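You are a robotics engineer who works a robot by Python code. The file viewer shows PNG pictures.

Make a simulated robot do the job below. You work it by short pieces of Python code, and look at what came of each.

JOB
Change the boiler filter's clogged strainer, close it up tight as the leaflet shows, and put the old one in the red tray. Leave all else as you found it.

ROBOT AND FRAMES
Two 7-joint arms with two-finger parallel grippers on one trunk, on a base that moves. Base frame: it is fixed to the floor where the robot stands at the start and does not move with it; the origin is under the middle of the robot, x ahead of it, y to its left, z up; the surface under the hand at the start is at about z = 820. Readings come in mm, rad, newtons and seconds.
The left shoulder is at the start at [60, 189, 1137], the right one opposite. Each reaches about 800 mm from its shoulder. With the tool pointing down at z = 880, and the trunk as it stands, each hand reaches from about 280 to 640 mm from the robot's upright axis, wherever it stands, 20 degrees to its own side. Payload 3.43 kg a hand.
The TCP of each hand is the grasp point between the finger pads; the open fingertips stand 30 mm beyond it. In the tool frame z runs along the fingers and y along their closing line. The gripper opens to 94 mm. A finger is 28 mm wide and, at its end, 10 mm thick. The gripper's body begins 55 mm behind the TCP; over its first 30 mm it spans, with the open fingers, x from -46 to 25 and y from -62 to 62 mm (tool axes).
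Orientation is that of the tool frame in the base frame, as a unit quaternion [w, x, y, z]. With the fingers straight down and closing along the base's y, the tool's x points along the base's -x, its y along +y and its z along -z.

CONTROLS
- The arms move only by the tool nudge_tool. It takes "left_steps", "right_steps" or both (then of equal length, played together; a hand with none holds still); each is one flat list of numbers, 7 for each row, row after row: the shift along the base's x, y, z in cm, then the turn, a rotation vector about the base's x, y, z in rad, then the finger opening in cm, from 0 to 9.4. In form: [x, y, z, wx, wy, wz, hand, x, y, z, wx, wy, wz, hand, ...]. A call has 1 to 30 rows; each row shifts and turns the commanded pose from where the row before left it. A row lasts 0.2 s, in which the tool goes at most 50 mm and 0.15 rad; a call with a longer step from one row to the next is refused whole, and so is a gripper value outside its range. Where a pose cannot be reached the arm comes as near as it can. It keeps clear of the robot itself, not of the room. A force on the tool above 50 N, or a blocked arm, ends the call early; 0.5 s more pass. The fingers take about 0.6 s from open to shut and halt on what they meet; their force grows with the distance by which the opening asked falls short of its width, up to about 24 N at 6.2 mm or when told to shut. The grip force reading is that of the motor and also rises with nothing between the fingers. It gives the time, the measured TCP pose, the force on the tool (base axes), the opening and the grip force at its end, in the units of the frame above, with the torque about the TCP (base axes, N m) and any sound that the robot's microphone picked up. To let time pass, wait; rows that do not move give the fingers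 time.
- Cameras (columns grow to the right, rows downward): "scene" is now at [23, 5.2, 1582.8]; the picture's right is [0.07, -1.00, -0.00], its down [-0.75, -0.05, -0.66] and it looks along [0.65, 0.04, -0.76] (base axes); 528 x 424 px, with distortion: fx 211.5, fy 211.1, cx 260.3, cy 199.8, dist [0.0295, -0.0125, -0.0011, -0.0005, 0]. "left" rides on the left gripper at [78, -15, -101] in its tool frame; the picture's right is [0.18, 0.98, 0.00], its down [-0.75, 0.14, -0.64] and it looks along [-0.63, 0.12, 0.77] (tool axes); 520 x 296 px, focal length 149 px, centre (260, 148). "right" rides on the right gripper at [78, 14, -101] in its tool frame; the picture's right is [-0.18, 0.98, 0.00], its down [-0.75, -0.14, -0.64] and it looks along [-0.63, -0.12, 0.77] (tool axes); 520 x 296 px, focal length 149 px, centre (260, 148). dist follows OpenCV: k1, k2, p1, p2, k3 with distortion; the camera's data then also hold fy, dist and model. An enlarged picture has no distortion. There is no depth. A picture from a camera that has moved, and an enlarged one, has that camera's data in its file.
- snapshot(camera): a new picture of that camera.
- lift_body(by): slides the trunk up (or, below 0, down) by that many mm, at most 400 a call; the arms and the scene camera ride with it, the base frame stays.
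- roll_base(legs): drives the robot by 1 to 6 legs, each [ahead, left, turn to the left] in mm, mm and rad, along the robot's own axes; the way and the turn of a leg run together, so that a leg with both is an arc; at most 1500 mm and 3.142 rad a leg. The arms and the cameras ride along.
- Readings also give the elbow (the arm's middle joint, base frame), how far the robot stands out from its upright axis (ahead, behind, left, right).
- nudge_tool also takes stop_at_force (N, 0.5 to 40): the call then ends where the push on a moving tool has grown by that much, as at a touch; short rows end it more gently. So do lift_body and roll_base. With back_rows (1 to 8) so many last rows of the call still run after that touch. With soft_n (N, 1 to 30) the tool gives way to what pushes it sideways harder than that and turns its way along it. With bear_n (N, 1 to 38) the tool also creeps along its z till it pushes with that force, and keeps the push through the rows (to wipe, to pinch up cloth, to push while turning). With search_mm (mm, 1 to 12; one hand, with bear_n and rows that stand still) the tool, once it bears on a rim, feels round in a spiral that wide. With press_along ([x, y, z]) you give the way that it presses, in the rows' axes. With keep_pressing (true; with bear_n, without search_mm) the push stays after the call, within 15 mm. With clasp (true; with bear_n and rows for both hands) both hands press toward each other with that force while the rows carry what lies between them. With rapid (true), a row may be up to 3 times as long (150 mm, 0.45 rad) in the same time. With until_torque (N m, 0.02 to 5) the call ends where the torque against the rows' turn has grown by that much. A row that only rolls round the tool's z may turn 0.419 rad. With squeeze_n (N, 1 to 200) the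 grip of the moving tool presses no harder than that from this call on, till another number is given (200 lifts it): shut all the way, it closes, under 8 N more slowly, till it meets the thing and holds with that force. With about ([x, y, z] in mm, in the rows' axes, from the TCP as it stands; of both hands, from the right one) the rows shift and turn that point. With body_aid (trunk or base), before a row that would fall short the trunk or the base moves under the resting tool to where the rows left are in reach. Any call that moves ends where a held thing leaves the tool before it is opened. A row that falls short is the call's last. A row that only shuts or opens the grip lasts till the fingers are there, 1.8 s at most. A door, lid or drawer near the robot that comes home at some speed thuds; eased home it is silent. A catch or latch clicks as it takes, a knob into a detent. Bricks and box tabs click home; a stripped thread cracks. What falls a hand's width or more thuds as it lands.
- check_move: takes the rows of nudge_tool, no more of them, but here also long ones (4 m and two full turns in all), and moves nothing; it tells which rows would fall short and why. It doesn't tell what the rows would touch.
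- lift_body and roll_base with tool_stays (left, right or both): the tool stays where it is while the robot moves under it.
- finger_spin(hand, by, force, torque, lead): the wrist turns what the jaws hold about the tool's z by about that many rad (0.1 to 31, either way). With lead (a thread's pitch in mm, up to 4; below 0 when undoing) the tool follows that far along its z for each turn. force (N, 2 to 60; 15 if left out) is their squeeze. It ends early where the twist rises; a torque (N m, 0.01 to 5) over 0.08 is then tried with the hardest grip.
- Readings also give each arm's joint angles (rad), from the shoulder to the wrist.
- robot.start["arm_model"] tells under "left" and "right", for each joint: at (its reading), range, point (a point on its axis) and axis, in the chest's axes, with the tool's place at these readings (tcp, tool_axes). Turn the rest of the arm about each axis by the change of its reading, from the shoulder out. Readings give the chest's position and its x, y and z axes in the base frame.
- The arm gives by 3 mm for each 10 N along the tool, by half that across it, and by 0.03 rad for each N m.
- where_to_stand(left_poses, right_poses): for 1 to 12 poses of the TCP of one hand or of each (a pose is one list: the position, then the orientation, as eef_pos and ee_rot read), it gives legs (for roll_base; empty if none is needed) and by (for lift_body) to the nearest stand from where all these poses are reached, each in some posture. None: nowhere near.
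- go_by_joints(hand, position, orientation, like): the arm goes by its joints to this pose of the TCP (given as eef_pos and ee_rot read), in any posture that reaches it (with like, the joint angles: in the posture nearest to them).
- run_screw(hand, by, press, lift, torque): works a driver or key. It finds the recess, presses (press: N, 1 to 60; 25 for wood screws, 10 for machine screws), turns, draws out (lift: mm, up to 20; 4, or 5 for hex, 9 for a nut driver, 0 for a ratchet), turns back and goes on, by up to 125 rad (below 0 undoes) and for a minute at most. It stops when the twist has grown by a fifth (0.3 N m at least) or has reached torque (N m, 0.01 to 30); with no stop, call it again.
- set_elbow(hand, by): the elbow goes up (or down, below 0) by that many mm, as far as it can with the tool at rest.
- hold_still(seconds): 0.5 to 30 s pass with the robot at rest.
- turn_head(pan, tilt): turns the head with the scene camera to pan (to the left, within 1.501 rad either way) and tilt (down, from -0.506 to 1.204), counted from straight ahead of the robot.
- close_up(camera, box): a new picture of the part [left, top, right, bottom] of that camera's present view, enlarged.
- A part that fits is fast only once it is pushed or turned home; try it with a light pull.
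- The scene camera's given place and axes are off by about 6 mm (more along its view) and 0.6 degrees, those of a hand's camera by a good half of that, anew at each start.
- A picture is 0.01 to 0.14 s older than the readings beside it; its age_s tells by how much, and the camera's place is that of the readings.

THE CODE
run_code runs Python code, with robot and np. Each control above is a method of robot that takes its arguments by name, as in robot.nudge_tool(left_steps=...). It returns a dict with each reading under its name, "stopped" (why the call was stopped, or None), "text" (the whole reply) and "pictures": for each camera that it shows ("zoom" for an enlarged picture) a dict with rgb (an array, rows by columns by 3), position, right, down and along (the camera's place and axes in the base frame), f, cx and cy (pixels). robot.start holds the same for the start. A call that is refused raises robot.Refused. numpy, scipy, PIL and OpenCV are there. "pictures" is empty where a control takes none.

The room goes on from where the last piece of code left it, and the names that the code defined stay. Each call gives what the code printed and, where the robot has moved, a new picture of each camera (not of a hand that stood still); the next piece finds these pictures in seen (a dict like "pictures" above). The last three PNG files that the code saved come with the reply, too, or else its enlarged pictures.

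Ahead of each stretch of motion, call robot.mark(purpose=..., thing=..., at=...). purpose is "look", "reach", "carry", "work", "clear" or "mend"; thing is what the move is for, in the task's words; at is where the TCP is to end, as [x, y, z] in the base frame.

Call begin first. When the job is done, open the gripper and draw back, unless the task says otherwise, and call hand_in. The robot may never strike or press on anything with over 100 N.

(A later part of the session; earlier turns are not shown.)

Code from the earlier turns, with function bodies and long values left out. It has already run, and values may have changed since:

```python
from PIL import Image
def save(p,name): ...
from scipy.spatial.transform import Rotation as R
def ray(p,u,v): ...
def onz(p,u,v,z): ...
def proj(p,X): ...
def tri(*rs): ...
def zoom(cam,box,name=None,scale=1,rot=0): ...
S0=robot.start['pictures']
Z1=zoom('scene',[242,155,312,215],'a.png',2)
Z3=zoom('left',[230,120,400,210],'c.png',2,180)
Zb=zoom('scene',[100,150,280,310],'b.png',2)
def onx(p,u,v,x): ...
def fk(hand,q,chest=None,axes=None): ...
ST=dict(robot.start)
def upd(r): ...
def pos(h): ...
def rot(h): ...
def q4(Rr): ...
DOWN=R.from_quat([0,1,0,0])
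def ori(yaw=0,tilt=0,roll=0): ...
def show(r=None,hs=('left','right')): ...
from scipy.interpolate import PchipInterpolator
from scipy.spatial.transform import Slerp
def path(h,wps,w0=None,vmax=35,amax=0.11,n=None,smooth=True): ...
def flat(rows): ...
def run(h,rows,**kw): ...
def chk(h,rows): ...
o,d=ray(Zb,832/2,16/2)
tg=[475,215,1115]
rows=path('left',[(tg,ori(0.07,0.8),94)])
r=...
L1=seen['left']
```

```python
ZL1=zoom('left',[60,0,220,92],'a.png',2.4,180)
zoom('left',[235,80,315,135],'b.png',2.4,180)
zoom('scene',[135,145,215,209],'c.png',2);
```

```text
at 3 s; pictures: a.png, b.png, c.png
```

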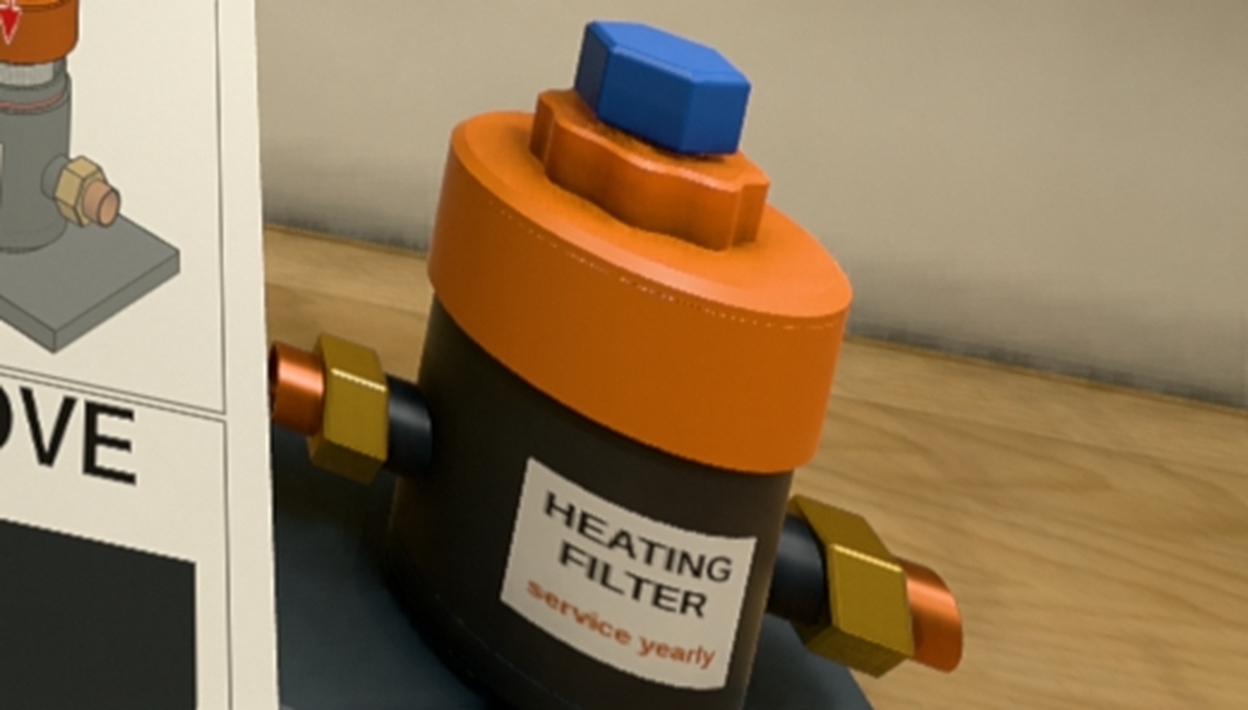

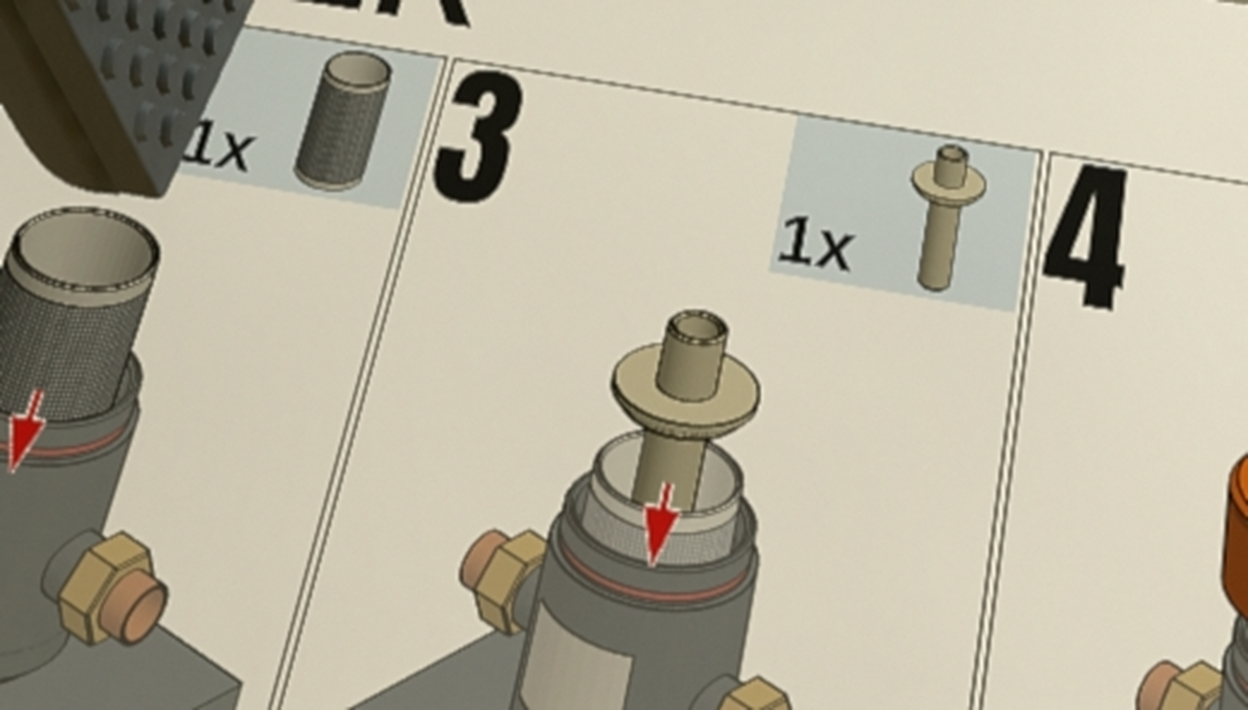

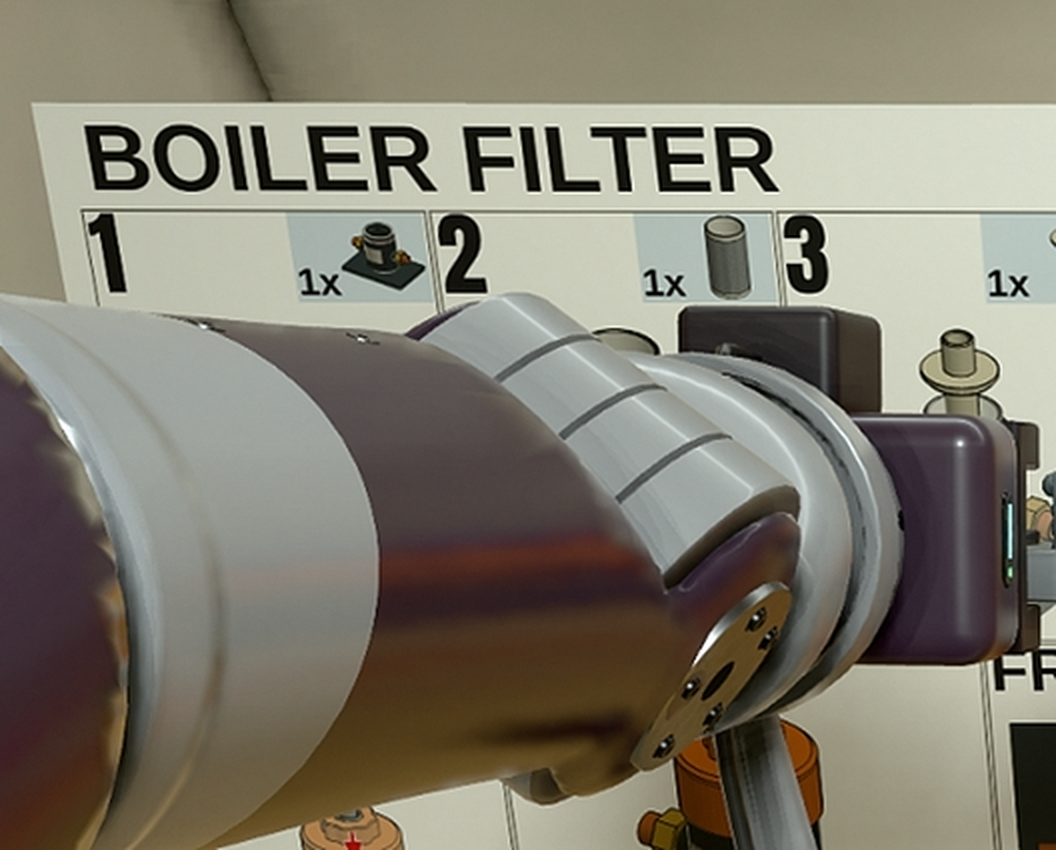

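```python
def rr(p,U,V,sc=2.4): return ray(p,520-U/sc,296-V/sc)
def rs(p,U,V,sc=2): return ray(p,U/sc,V/sc)
for a,b_ in [((552,212),(690,84)),((610,203),(750,84)),((503,184),(607,55)),((515,147),(587,24)),((551,263),(680,152)),((605,252),(739,152)),((500,235),(597,116)),((443,488),(528,458)),((593,514),(756,538)),((583,600),(724,688)),((440,573),(501,598))]:
    print(tri(rs(Z1,*a),rr(ZL1,*b_)))
ZL2=zoom('left',[0,180,160,296],'a.png',2.4,180)
Zh=zoom('scene',[200,60,340,110],'b.png',2)
```

```text
(array([ 696.292,  -26.14 , 1001.392]), [1.0744474485858242, 1.0744474485858744])
(array([ 700.452,  -42.809, 1002.746]), [1.5349710682926005, 1.5349710682923214])
(array([ 707.536,  -11.781, 1001.139]), [0.6094688856986148, 0.6094688856984154])
(array([ 723.076,  -14.622, 1003.084]), [1.2023512097811202, 1.202351209780896])
(array([695.691, -26.98 , 982.388]), [1.3756201617301187, 1.3756201617300863])
(array([699.701, -42.93 , 984.103]), [1.3580045238744778, 1.358004523874448])
(array([705.367, -11.587, 983.727]), [1.1688162964493245, 1.168816296449312])
(array([683.33 ,   1.204, 896.055]), [0.9765281676112952, 0.9765281676112249])
(array([673.953, -46.282, 897.287]), [0.9498695660882179, 0.9498695660879406])
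(array([674.027, -46.301, 856.017]), [0.6115535075607118, 0.6115535075604807])
(array([684.293,   0.512, 854.541]), [0.7574237550360647, 0.757423755036162])
at 3 s; pictures: a.png, b.png
```

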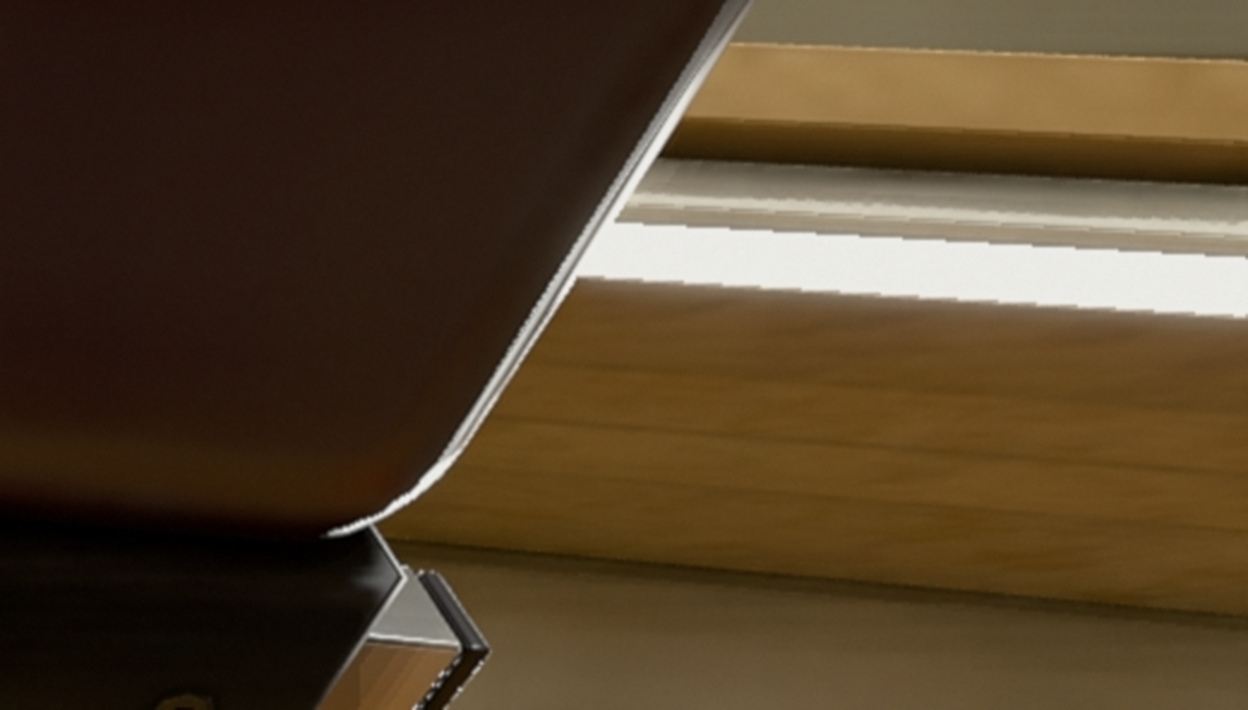

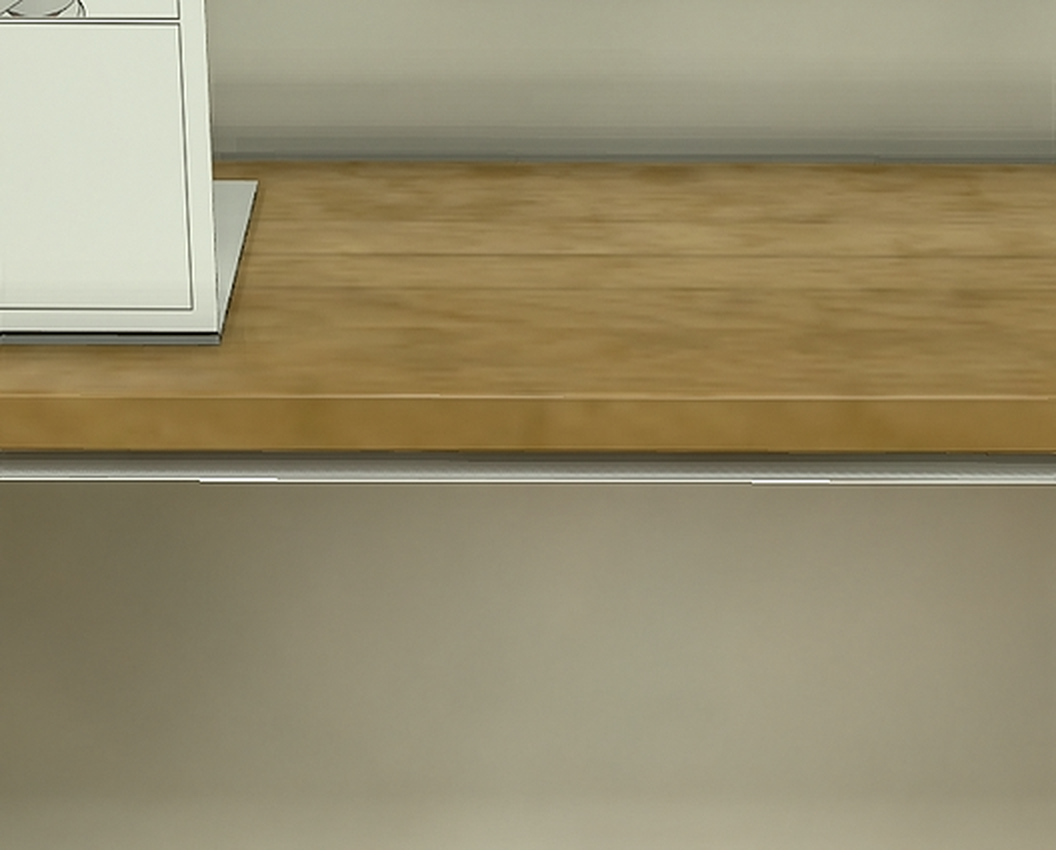

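```python
def line_tri(r1,r2,r3):
    n=np.cross(r1[1],r2[1]); o,d=r3
    return o+d*((r1[0]-o)@n)/(d@n)
for nm,v,pts in [('top',397,[(760,43),(1240,60)]),('under',452,[(700,119),(1240,143)]),('strip',483,[(640,222),(1240,256)])]:
    for pt in pts: print(nm,line_tri(rs(Zh,100,v-1),rs(Zh,950,v+1),rr(ZL2,*pt)))
o,d=rr(ZL2,600,277); print('strip back',o+d*(1335-o[2])/d[2])
o,d=rr(ZL2,500,549); print('shelf back',o+d*(1350-o[2])/d[2])
o,d=rr(ZL2,700,160); print('strip front',o+d*(1350-o[2])/d[2])
# leaflet's top right corner
ZL3=zoom('left',[170,100,260,160],'a.png',2.4,180)
ZR1=zoom('right',[440,220,520,280],'b.png',2.4,180)
```

```text
top [ 638.845    0.594 1359.151]
top [ 646.815 -100.761 1358.476]
under [ 637.829   10.51  1340.683]
under [ 646.894 -104.723 1339.866]
strip [ 650.888   10.867 1324.398]
strip [ 661.622 -125.106 1323.384]
strip back [ 692.149   -6.712 1335.   ]
shelf back [ 964.127 -144.358 1350.   ]
strip front [ 665.199   -8.904 1350.   ]
at 3 s; pictures: a.png, b.png
```

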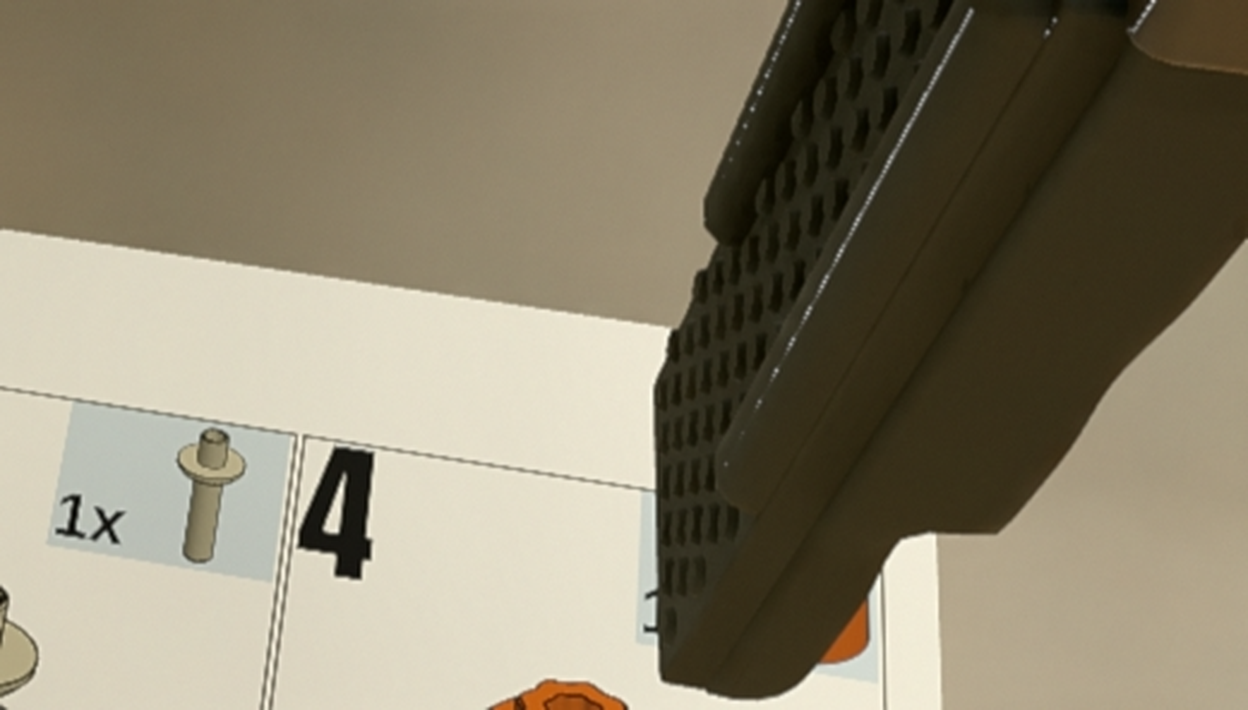

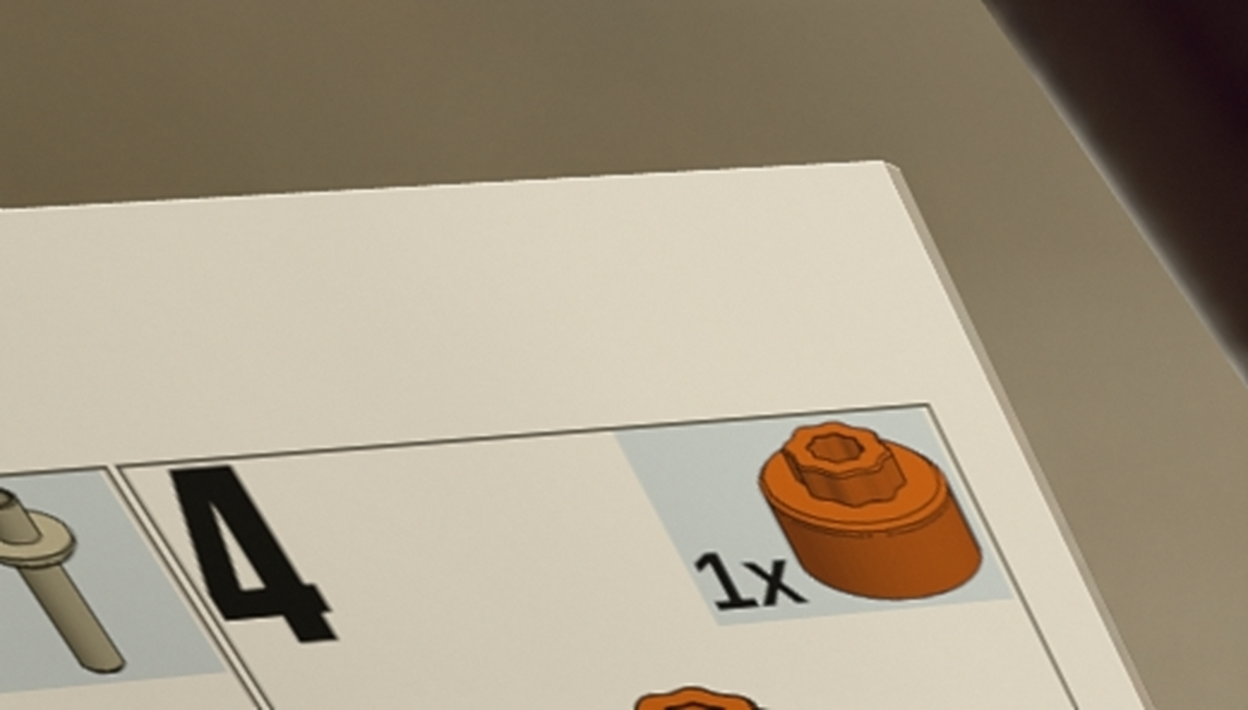

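```python
print('leaflet corner',tri(rs(Zb,832,16),rr(ZR1,885,160)))
from PIL import ImageDraw
def circ(c,r,z,n=72):
    a=np.linspace(0,2*np.pi,n+1); return np.stack([c[0]+r*np.cos(a),c[1]+r*np.sin(a),np.full(n+1,z)],1)
def overlay(p,curves,name,scale=2,rot180=False,col=(0,255,0)):
    im=Image.fromarray(p['rgb']); im=im.resize((int(im.width*scale),int(im.height*scale)),Image.LANCZOS); d=ImageDraw.Draw(im)
    for cv in curves:
        uv=[tuple(proj(p,X)*scale) for X in cv]; d.line(uv,fill=col,width=1)
    if rot180: im=im.rotate(180)
    im.save(name)
from scipy.optimize import least_squares
# cap: silhouette edges and rims
def axdist(r,c):
    o,d=r; n=np.array([-d[1],d[0]]); n/=np.linalg.norm(n); return abs((np.array(c)-o[:2])@n)
sil=[rs(Z1,410,290),rs(Z1,407,375),rs(Z1,694,300),rs(Z1,683,400),rr(ZL1,450,150),rr(ZL1,429,265),rr(ZL1,851,300),rr(ZL1,815,450)]
f=least_squares(lambda x:[axdist(r,x[:2])-x[2] for r in sil],[712,-29,42]); print(f.x,f.fun); C=f.x[:2]; RC=f.x[2]
def rimz(r,c,rad):
    o,d=r; a=d[:2]@d[:2]; b=2*(o[:2]-c)@d[:2]; cc=(o[:2]-c)@(o[:2]-c)-rad**2
    t=(-b-np.sqrt(max(0,b*b-4*a*cc)))/2/a; return (o+t*d)[2]
print('skirt bottom',rimz(rs(Z1,540,479),C,RC),rimz(rr(ZL1,620,434),C,RC),'skirt top',rimz(rs(Z1,550,391),C,RC),rimz(rr(ZL1,640,291),C,RC))
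sil=[rs(Z1,474,255),rs(Z1,635,255),rr(ZL1,535,120),rr(ZL1,766,200)]
print('knob r',[axdist(r,C) for r in sil])
sil=[rs(Z1,412,430),rs(Z1,662,445),rr(ZL1,430,320),rr(ZL1,790,480)]
print('body r',[axdist(r,C) for r in sil])
cur=[circ(C,RC,914),circ(C,RC,957),circ(C,RC-4,961),circ(C,24,961),circ(C,24,979),circ(C,17,1002,6)]
overlay(Z1,cur,'a.png'); overlay(ZL1,cur,'b.png',2.4,True)
```

```text
leaflet corner (array([ 679.336,   97.015, 1089.219]), [2.943774802356109, 2.94377480235635])
[715.035 -29.829  43.986] [ 0.06  -0.068 -0.425  0.42   0.15  -0.142  0.19  -0.185]
skirt bottom 913.6277260062232 915.805334125221 skirt top 951.721500108041 954.0244780895672
knob r [np.float64(24.86710738062107), np.float64(24.04962496167923), np.float64(25.46593752121741), np.float64(25.38441278779188)]
body r [np.float64(41.56842757787527), np.float64(39.69721045026754), np.float64(40.989766480444786), np.float64(40.670880791312975)]
at 3 s; pictures: a.png, b.png
```

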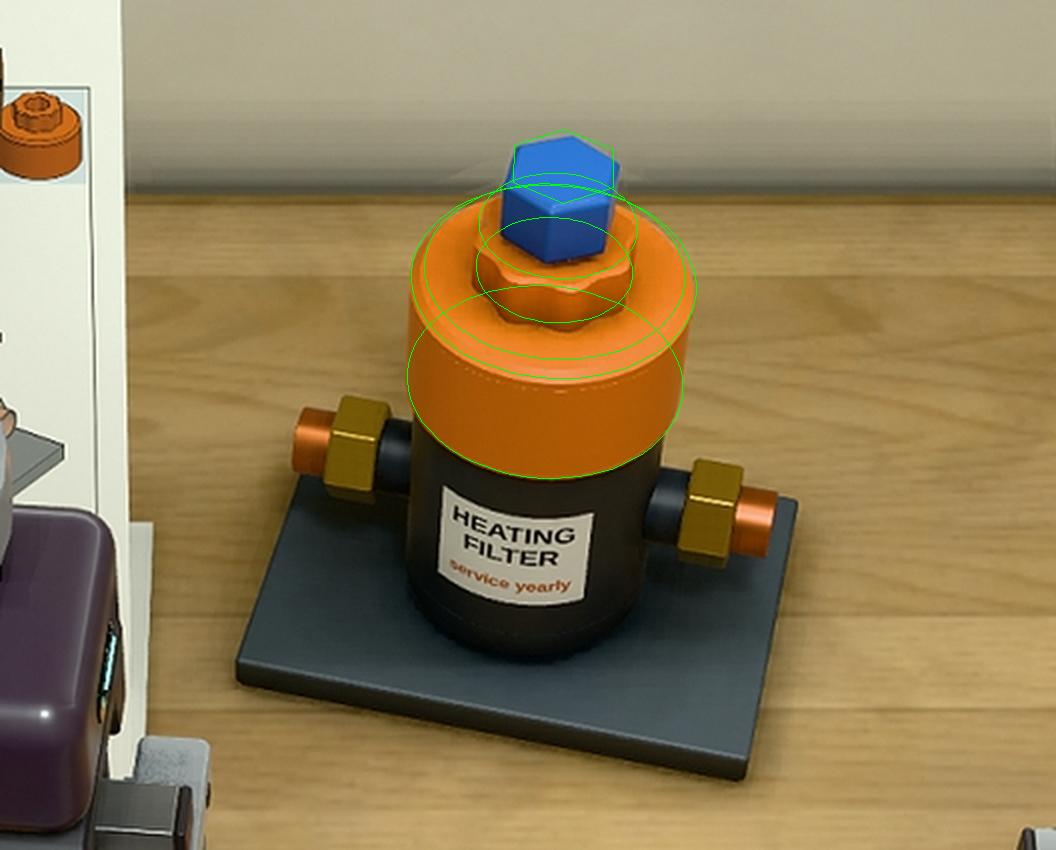

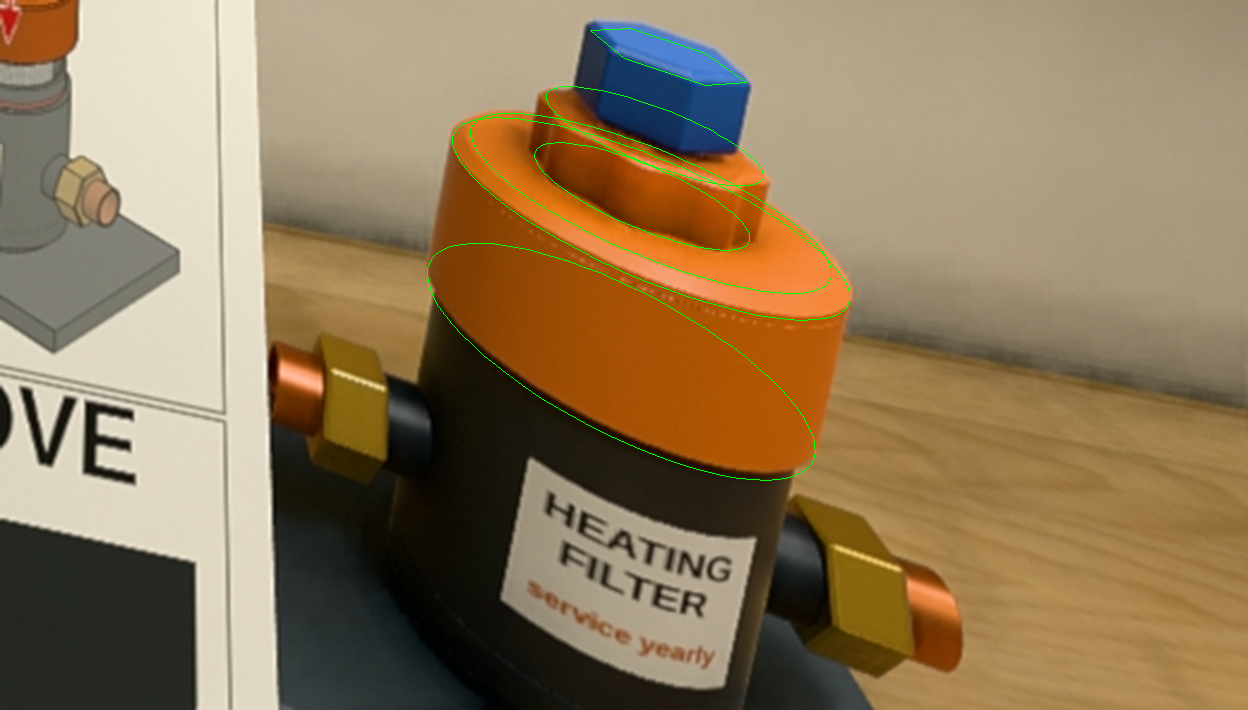

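```python
C=np.array([714.5,-29.8])
Rm=ori(-0.175,0.8); t=Rm.apply([0,0,1]); hx=np.array([np.cos(-0.175),np.sin(-0.175),0])
G=np.array([C[0],C[1],1013])-11*hx
pre=G-60*t; print(G,pre)
rows=path('left',[([555,45,1100],ori(-0.12,0.8),75),(pre,Rm,60)])
extra=[list(6*t)+[0,0,0,6],[0,0,7,0,0,0,3],[0,0,7,0,0,0,3]]
chk('left',np.vstack([rows,extra])); print(len(rows))
for x in (760,800,850,900):
    print(x,robot.where_to_stand(right_poses=[[x,-30,1030,0,0,1,0]])['text'].replace('\n',' '))
print(robot.where_to_stand(right_poses=[[715,-30,1030,0,0,1,0],[715,-30,990,0,0,1,0]])['text'])
```

```text
[ 703.668  -27.885 1013.   ] [ 661.284  -20.391 1054.802]
every row is in reach
13
760 legs: [[225.0, 150.0, 0.0]] by: 100.0
800 legs: [[225.0, 75.0, 0.0], [0.0, 0.0, 0.262]] by: 100.0
850 legs: [[225.0, 75.0, 0.0], [0.0, 0.0, 0.262]] by: 100.0
900 legs: None by: None
legs: [[225.0, 0.0, 0.0]]
by: 0.0
at 3 s; pictures: scene
```

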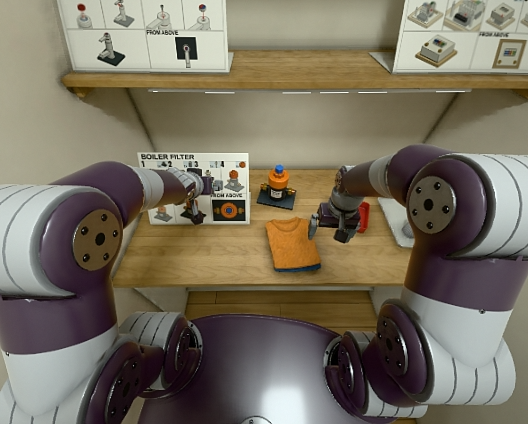

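```python
robot.mark(purpose='reach',thing='magnet rod of the boiler filter',at=G.tolist())
r=run('left',rows); show(r,['left'])
```

```text
stopped: None
left pos [ 662.7  -21.9 1055.5] z-axis [ 0.704 -0.121 -0.7  ] y-axis [ 0.169  0.986 -0.   ] w 60.2 gf 0.2 F [-0.5, 0.4, -0.2] M [0.02, 0.04, -0.02] 
   q [-0.384, 0.707, 0.216, 1.265, -0.737, 0.225, 0.874] elbow [291.4, 94.5, 1328.7]
chest [1.9, -1.8, 1140.5] base [1.2, 0.7, 0.003] t 6.8
at 7 s; pictures: scene, left
```

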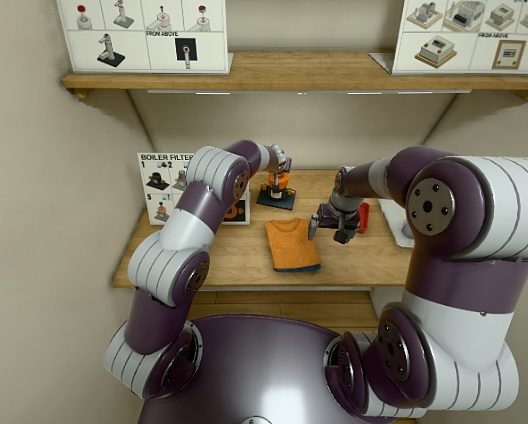

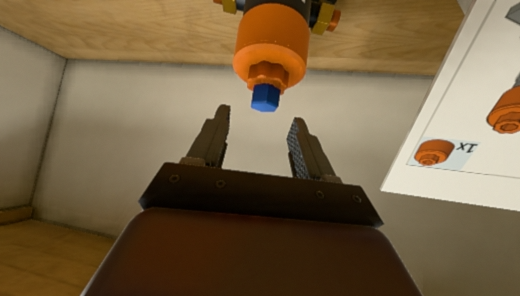

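```python
def hexc(c,r,z,a0):
    a=a0+np.arange(7)*np.pi/3; return np.stack([c[0]+r*np.cos(a),c[1]+r*np.sin(a),np.full(7,z)],1)
def pads(h):
    w=ST[h+'_width']/2; out=[]
    for s_ in (-1,1):
        out.append(pos(h)+rot(h).apply(np.array([[14,s_*w,-10],[14,s_*w,30],[-14,s_*w,30],[-14,s_*w,-10]])))
    return out
ZL4=zoom('left',[170,30,360,140])
cur=[circ(C,RC,915),circ(C,RC,953),circ(C,25,960),circ(C,25,979),hexc(C,17,1002,-0.175),hexc(C,17,983,-0.175)]+pads('left')
overlay(ZL4,cur,'a.png',2.4,True)
ZL5=zoom('left',[220,65,308,115],'b.png',2.4,180)
```

```text
at 7 s; pictures: a.png, b.png
```

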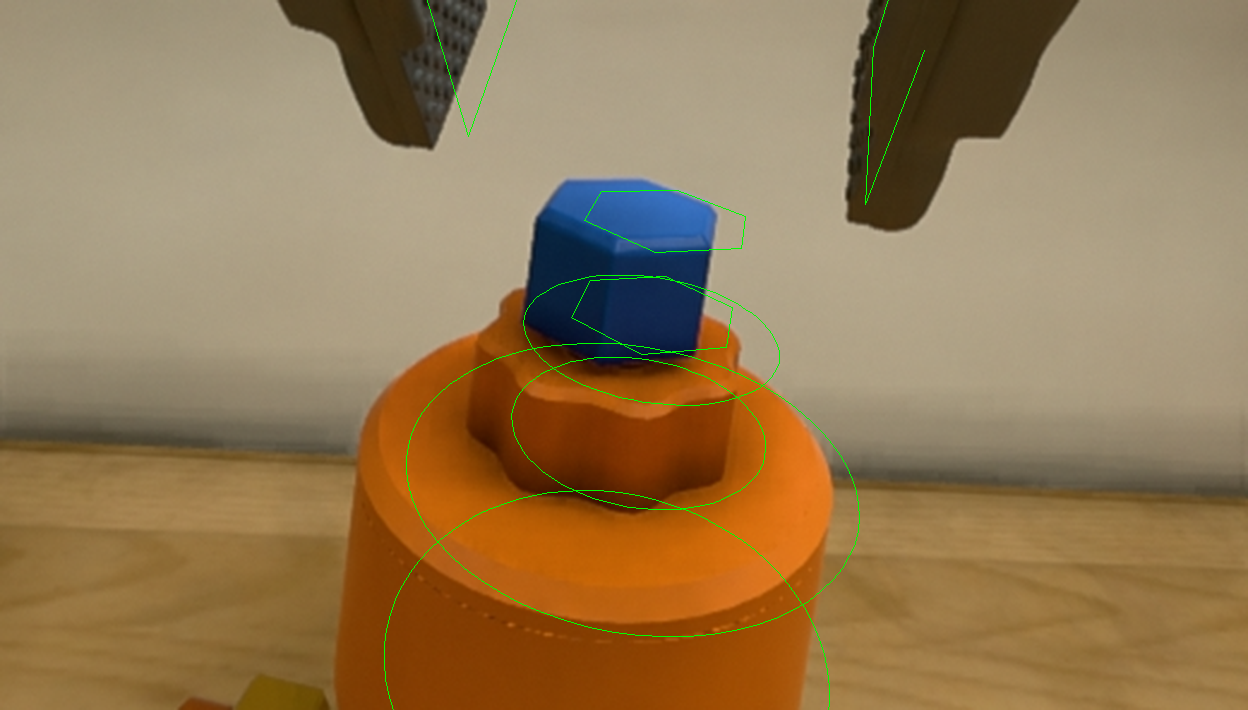

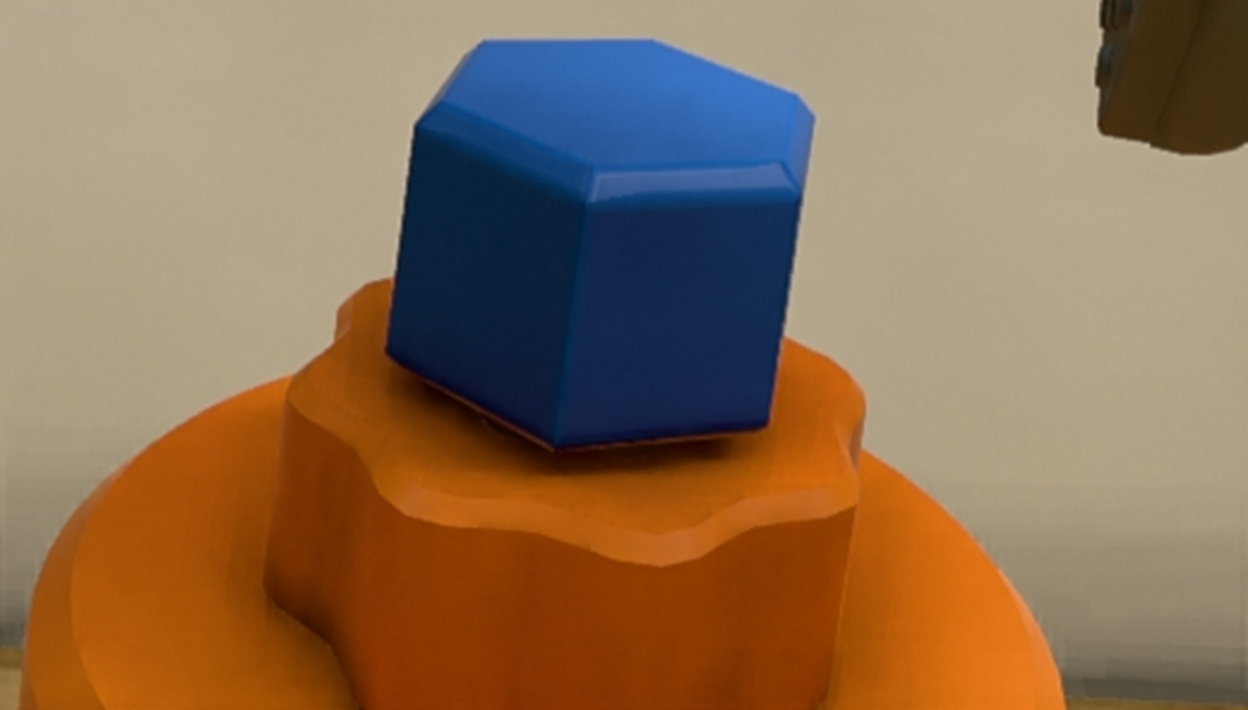

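```python
ZF1=zoom('left',[190,85,278,135],'a.png',2.4,180)
ZF2=zoom('left',[255,95,343,145],'b.png',2.4,180)
print(ZL4['f'],ZL4['cx'],ZL4['cy'],ZL5['f'],ZL5['cx'],ZL5['cy'],ZF1['f'],ZF1['cx'],ZF1['cy'])
POSE_B=(pos('left'),rot('left'),ST['left_width'])
```

```text
401.9 246.5 317.5 882.5 236.4 490.7 882.5 413.6 372.5
at 7 s; pictures: a.png, b.png
```

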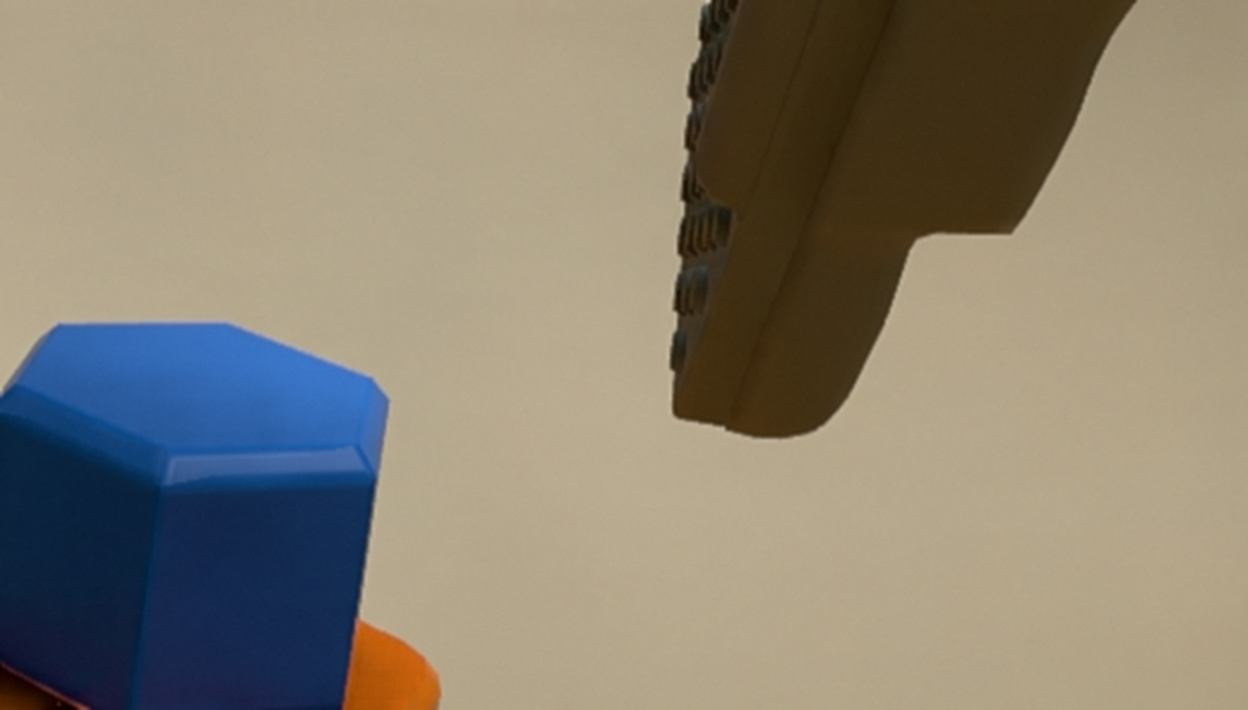

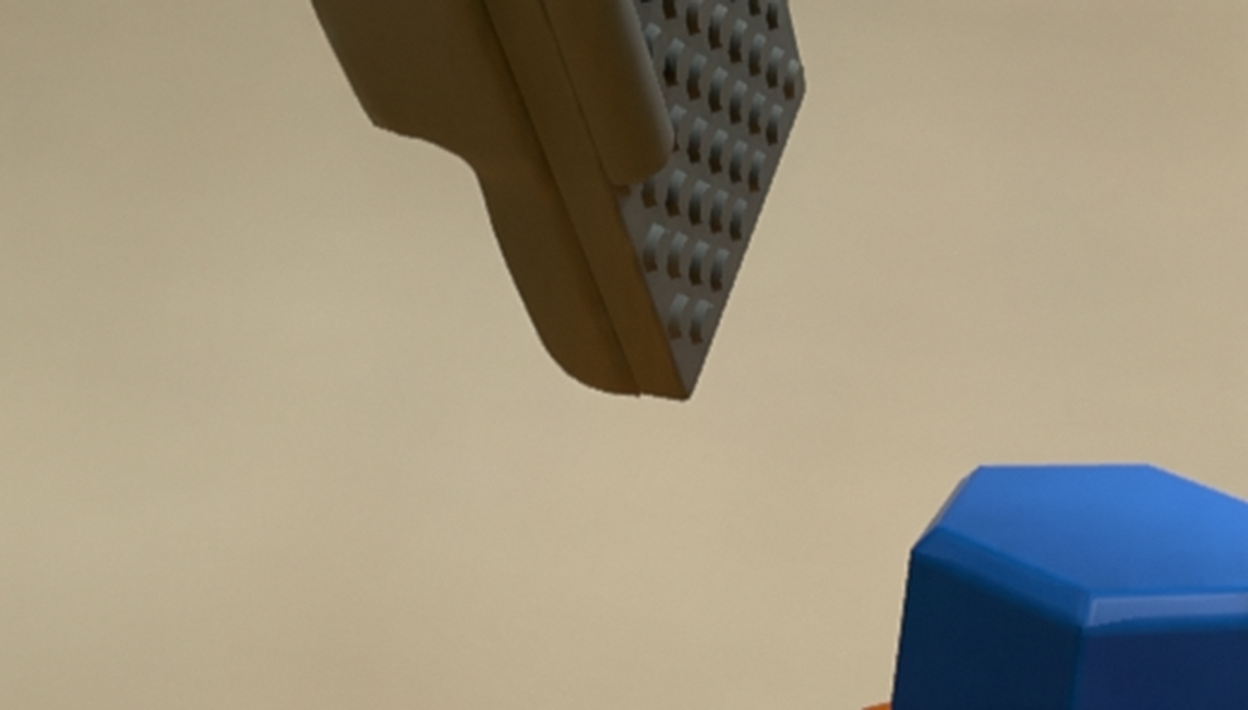

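```python
CAL={'left':np.zeros(6),'right':np.zeros(6),'scene':np.zeros(6)}
def cam(p,c):
    B=np.stack([p['right'],p['down'],p['along']],1).astype(float)
    U,_,Vt=np.linalg.svd(B); B=U@Vt
    B2=B@R.from_rotvec(c[3:]).as_matrix()
    q=dict(p); q['position']=np.array(p['position'])+B@c[:3]; q['right'],q['down'],q['along']=B2.T
    return q
def uvr(U,V,sc=2.4): return np.array([520-U/sc,296-V/sc])
def uvs(U,V,sc=2): return np.array([U/sc,V/sc])
POSE_A=(np.array([473.7,215.3,1113.2]),R.from_matrix(np.stack([np.cross([-0.072,0.997,0.002],[0.717,0.053,-0.695]),[-0.072,0.997,0.002],[0.717,0.053,-0.695]],1)),94.1)
def res(x,verbose=False):
    cl,cs=x[:6],x[6:12]; c=x[12:14]; zt,zb,rh,a0,e,hw,tz,rc=x[14:22]
    out=list(cl[:3]/3.)+list(cl[3:]/0.005)+list(cs[:3]/np.array([4,4,7.]))+list(cs[3:]/0.008)+[(e-0.5)/0.7,(hw-13.5)/0.7,(tz-30)/0.5]
    def V(k,z): a=a0+np.radians(k); return [c[0]+rh*np.cos(a),c[1]+rh*np.sin(a),z]
    for p,cc,f_,sg,obs in [(ZL5,cl,uvr,1.5,[(120,zt,416,125),(180,zt,587,203),(240,zt,800,197),(300,zt,815,117),(120,zb,387,351),(180,zb,555,450),(240,zb,769,428)]),
                      (ZL1,cl,uvr,1.5,[(120,zt,607,57),(180,zt,690,86),(240,zt,750,84),(120,zb,597,116),(180,zb,680,152),(240,zb,739,152)]),
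                      (Z1,cs,uvs,1.5,[(120,zt,503,186),(180,zt,552,213),(240,zt,610,203),(300,zt,620,168),(120,zb,500,235),(180,zb,551,263),(240,zb,605,252)])]:
        q=cam(p,cc)
        for k,z,U,Vv in obs: out+=list((proj(q,V(k,z))-f_(U,Vv))/sg)
    for p,PO,sx,sy,U,Vv in [(ZF1,POSE_B,1,-1,674,414),(ZF2,POSE_B,1,1,688,400),(ZF2,POSE_B,-1,1,805,92),(ZL3,POSE_A,1,-1,660,680)]:
        X=PO[0]+PO[1].apply([sx*hw,sy*(PO[2]/2+e),tz]); out+=list((proj(cam(p,cl),X)-uvr(U,Vv))/2)
    for a,b_ in [((443,488),(528,458)),((593,514),(756,538)),((583,600),(724,688)),((440,573),(501,598))]:
        out.append(tri(rs(cam(Z1,cs),*a),rr(cam(ZL1,cl),*b_))[1][0]/0.4)
    for U,Vv in [(410,290),(407,375),(694,300),(683,400)]: out.append((axdist(rs(cam(Z1,cs),U,Vv),c)-rc)/0.7)
    for U,Vv in [(450,150),(429,265),(851,300),(815,450)]: out.append((axdist(rr(cam(ZL1,cl),U,Vv),c)-rc)/0.7)
    for U,Vv in [(355,480),(335,670),(830,520),(803,680)]: out.append((axdist(rr(cam(ZL4,cl),U,Vv),c)-rc)/0.7)
    return np.array(out)
x0=np.r_[np.zeros(12),714,-29,1001,983,17,-0.175,0.5,13.5,30,44]
f=least_squares(res,x0,x_scale=np.r_[[1]*3,[.002]*3,[1]*3,[.002]*3,[1]*5,.02,1,1,1,1]); print(f.x); print(f.fun)
cov=np.linalg.inv(f.jac.T@f.jac); print(np.sqrt(np.diag(cov)))
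CAL['left']=f.x[:6]; CAL['scene']=f.x[6:12]
print('plate', [onz(cam(Z1,CAL['scene']),u/2,v/2,820) for u,v in [(238,684),(743,780)]])
```

```text
[  -3.564    1.262    0.068   -0.005   -0.004    0.006   -0.925    0.283    7.445    0.002   -0.003    0.001  703.204  -25.465 1008.493  989.75    17.775
   -0.173    1.325   13.192   30.014   42.627]
[-1.188  0.421  0.023 -0.912 -0.754  1.129 -0.231  0.071  1.064  0.248 -0.317  0.071  1.179 -0.439  0.027  0.455 -0.719  0.339 -0.344 -0.162  0.49  -0.13
 -0.067  0.053 -1.031  0.08   1.152  0.048  0.357 -0.34   1.62  -0.783  0.871 -0.027 -0.418  0.422 -0.335  0.252  0.062  0.77  -0.486  0.51   0.304 -0.233
  0.646 -0.131  0.133 -0.008 -1.221  0.423  0.311 -1.249  0.321 -0.122  0.142 -0.689  3.224 -1.133  2.187  0.432  0.319  1.519 -6.438  0.328  0.208  0.186
  0.263  0.568  0.51  -0.365  0.657 -0.21  -0.235  0.263 -0.677  0.473  0.351 -0.333 -1.002]
[0.477 0.647 1.841 0.003 0.003 0.002 3.322 3.404 4.411 0.004 0.004 0.006 2.774 0.313 0.972 1.119 0.205 0.01  0.436 0.279 0.495 0.333]
plate [array([662.6  ,  68.906, 820.   ]), array([632.967, -96.349, 820.   ])]
at 7 s; pictures: none, as the robot has not moved
```

```python
def intool(PO,r): return PO[1].inv().apply(r[0]-PO[0]),PO[1].inv().apply(r[1])
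for a,b_ in [((660,680),(674,414)),((998,532),(1012,233)),((905,538),(916,238))]:
    r1=intool(POSE_A,rr(ZL3,*a)); r2=intool(POSE_B,rr(ZF1,*b_))
    print(r1,r2, tri((r1[0]+[0,16.95,0],r1[1]),r2))
print(ZL3['f'],ZL3['cx'],ZL3['cy'])
a=Image.fromarray(L1['rgb']).crop((120,90,400,220)).resize((1120,520),Image.LANCZOS); b_=Image.fromarray(seen['left']['rgb']).crop((120,90,400,220)).resize((1120,520),Image.LANCZOS)
im=Image.new('RGB',(1120,1040)); im.paste(a,(0,0)); im.paste(b_,(0,520)); im.save('a.png')
```

```text
(array([  75.645,  -12.368, -101.452]), array([-0.419, -0.22 ,  0.881])) (array([  80.049,  -11.387, -101.789]), array([-0.429, -0.11 ,  0.896])) (array([ 16.144, -27.426,  27.579]), [1.7601294373676413, 1.7601294373676302])
(array([  75.645,  -12.368, -101.452]), array([-0.486, -0.364,  0.794])) (array([  80.049,  -11.387, -101.789]), array([-0.507, -0.242,  0.827])) (array([ 15.626, -41.416,  -0.103]), [1.7422787008918632, 1.7422787008918874])
(array([  75.645,  -12.368, -101.452]), array([-0.485, -0.325,  0.812])) (array([  80.049,  -11.387, -101.789]), array([-0.504, -0.204,  0.839])) (array([ 14.616, -37.269,   3.888]), [1.6420630217294188, 1.6420630217294236])
736.7 482.0 236.8
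at 7 s; pictures: a.png
```

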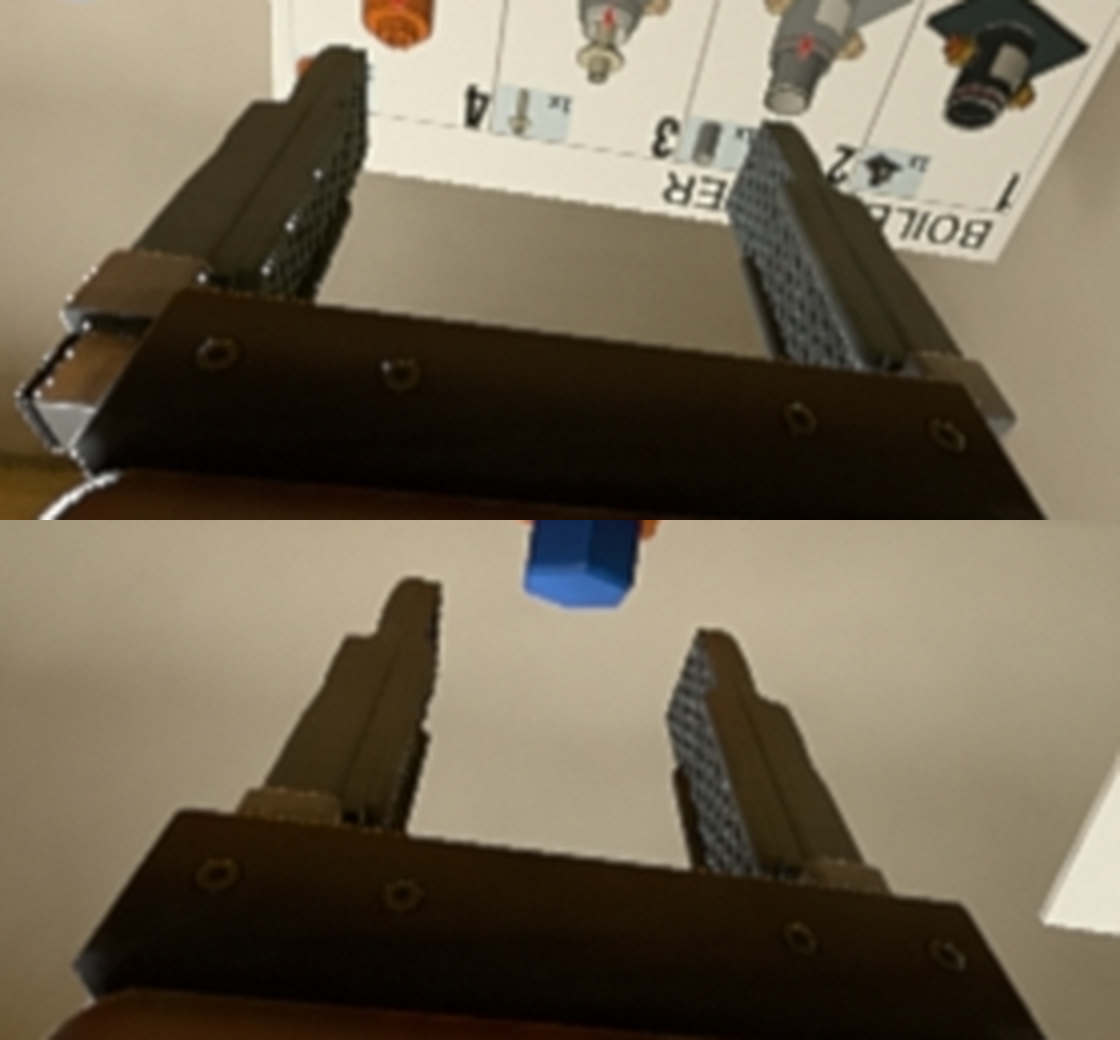

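```python
def camB(p):
    B=np.stack([p['right'],p['down'],p['along']],1).astype(float); U,_,Vt=np.linalg.svd(B); return U@Vt
st=robot.start
P0=(np.array(st['left_eef_pos']),R.from_quat(np.roll(st['left_ee_rot'],-1)))
for nm,PO,p in [('start',P0,S0['left']),('startz',P0,Z3),('A',POSE_A,L1),('Az',POSE_A,ZL1),('Az3',POSE_A,ZL3),('B',POSE_B,seen['left']),('Bz',POSE_B,ZL4),('Bz5',POSE_B,ZL5)]:
    print(nm,p['position'],PO[1].inv().apply(p['position']-PO[0]),(PO[1].inv()*R.from_matrix(camB(p))).as_rotvec())
print(fk('left',ST['left_joint angles'],ST['chest position'],ST['chest axes'])[0][-1],pos('left'))
print(fk('left',st['left_joint angles'],st['chest position'],st['chest axes'])[0][-1],P0[0])
print(r['text'])
```

```text
start [ 257.2   90.9 1221.9] [ 76.6   -13.699 -99.673] [-0.581 -0.481  1.325]
startz [ 257.2   90.9 1221.9] [ 76.6   -13.699 -99.673] [-0.581 -0.481  1.325]
A [ 349.4  193.9 1129.3] [  75.645  -12.368 -101.452] [-0.579 -0.479  1.326]
Az [ 349.4  193.9 1129.3] [  75.645  -12.368 -101.452] [-0.579 -0.479  1.326]
Az3 [ 349.4  193.9 1129.3] [  75.645  -12.368 -101.452] [-0.579 -0.479  1.326]
B [ 533.9  -11.4 1069.6] [  80.049  -11.387 -101.789] [-0.579 -0.481  1.325]
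Bz [ 533.9  -11.4 1069.6] [  80.049  -11.387 -101.789] [-0.579 -0.481  1.325]
Bz5 [ 533.9  -11.4 1069.6] [  80.049  -11.387 -101.789] [-0.579 -0.481  1.325]
[ 660.853  -22.035 1057.77 ] [ 662.7  -21.9 1055.5]
[ 333.059  103.035 1123.155] [ 333.8  104.4 1122.2]
time_s: 6.8
left_eef_pos: [662.7, -21.9, 1055.5]
left_ee_rot: [0.386, 0.078, 0.919, -0.033]
left_ft_force: [-0.5, 0.4, -0.2]
left_moment: [0.02, 0.04, -0.02]
left_width: 60.2
left_grasp_force: 0.2
left_joint angles: [-0.384, 0.707, 0.216, 1.265, -0.737, 0.225, 0.874]
left_elbow: [291.4, 94.5, 1328.7]
right_eef_pos: [374.0, -174.2, 1053.8]
right_ee_rot: [-0.001, 0.0, 1.0, 0.0]
right_ft_force: [0.0, 0.5, 0.3]
right_moment: [-0.01, 0.02, 0.02]
right_width: 93.9
right_grasp_force: 0.2
right_joint angles: [-0.045, 0.061, 0.326, 1.991, 0.0, 0.763, 0.045]
right_elbow: [165.3, -182.2, 1430.1]
left joints allow a turn about the tool's z of: [3.84, -2.443]
trunk travel left (down, up): [-709.0, 281.0]
robot x, y, heading: [1.2, 0.7, 0.003]
stands out: [699.0, 230.0, 274.0, 258.0]
chest position: [1.9, -1.8, 1140.5]
chest axes: [[1.0, 0.0, -0.0017], [0.0, 1.0, 0.0005], [0.0017, -0.0005, 1.0]]
head pan, tilt: [0.066, 0.855]
at 7 s; pictures: none, as the robot has not moved
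```

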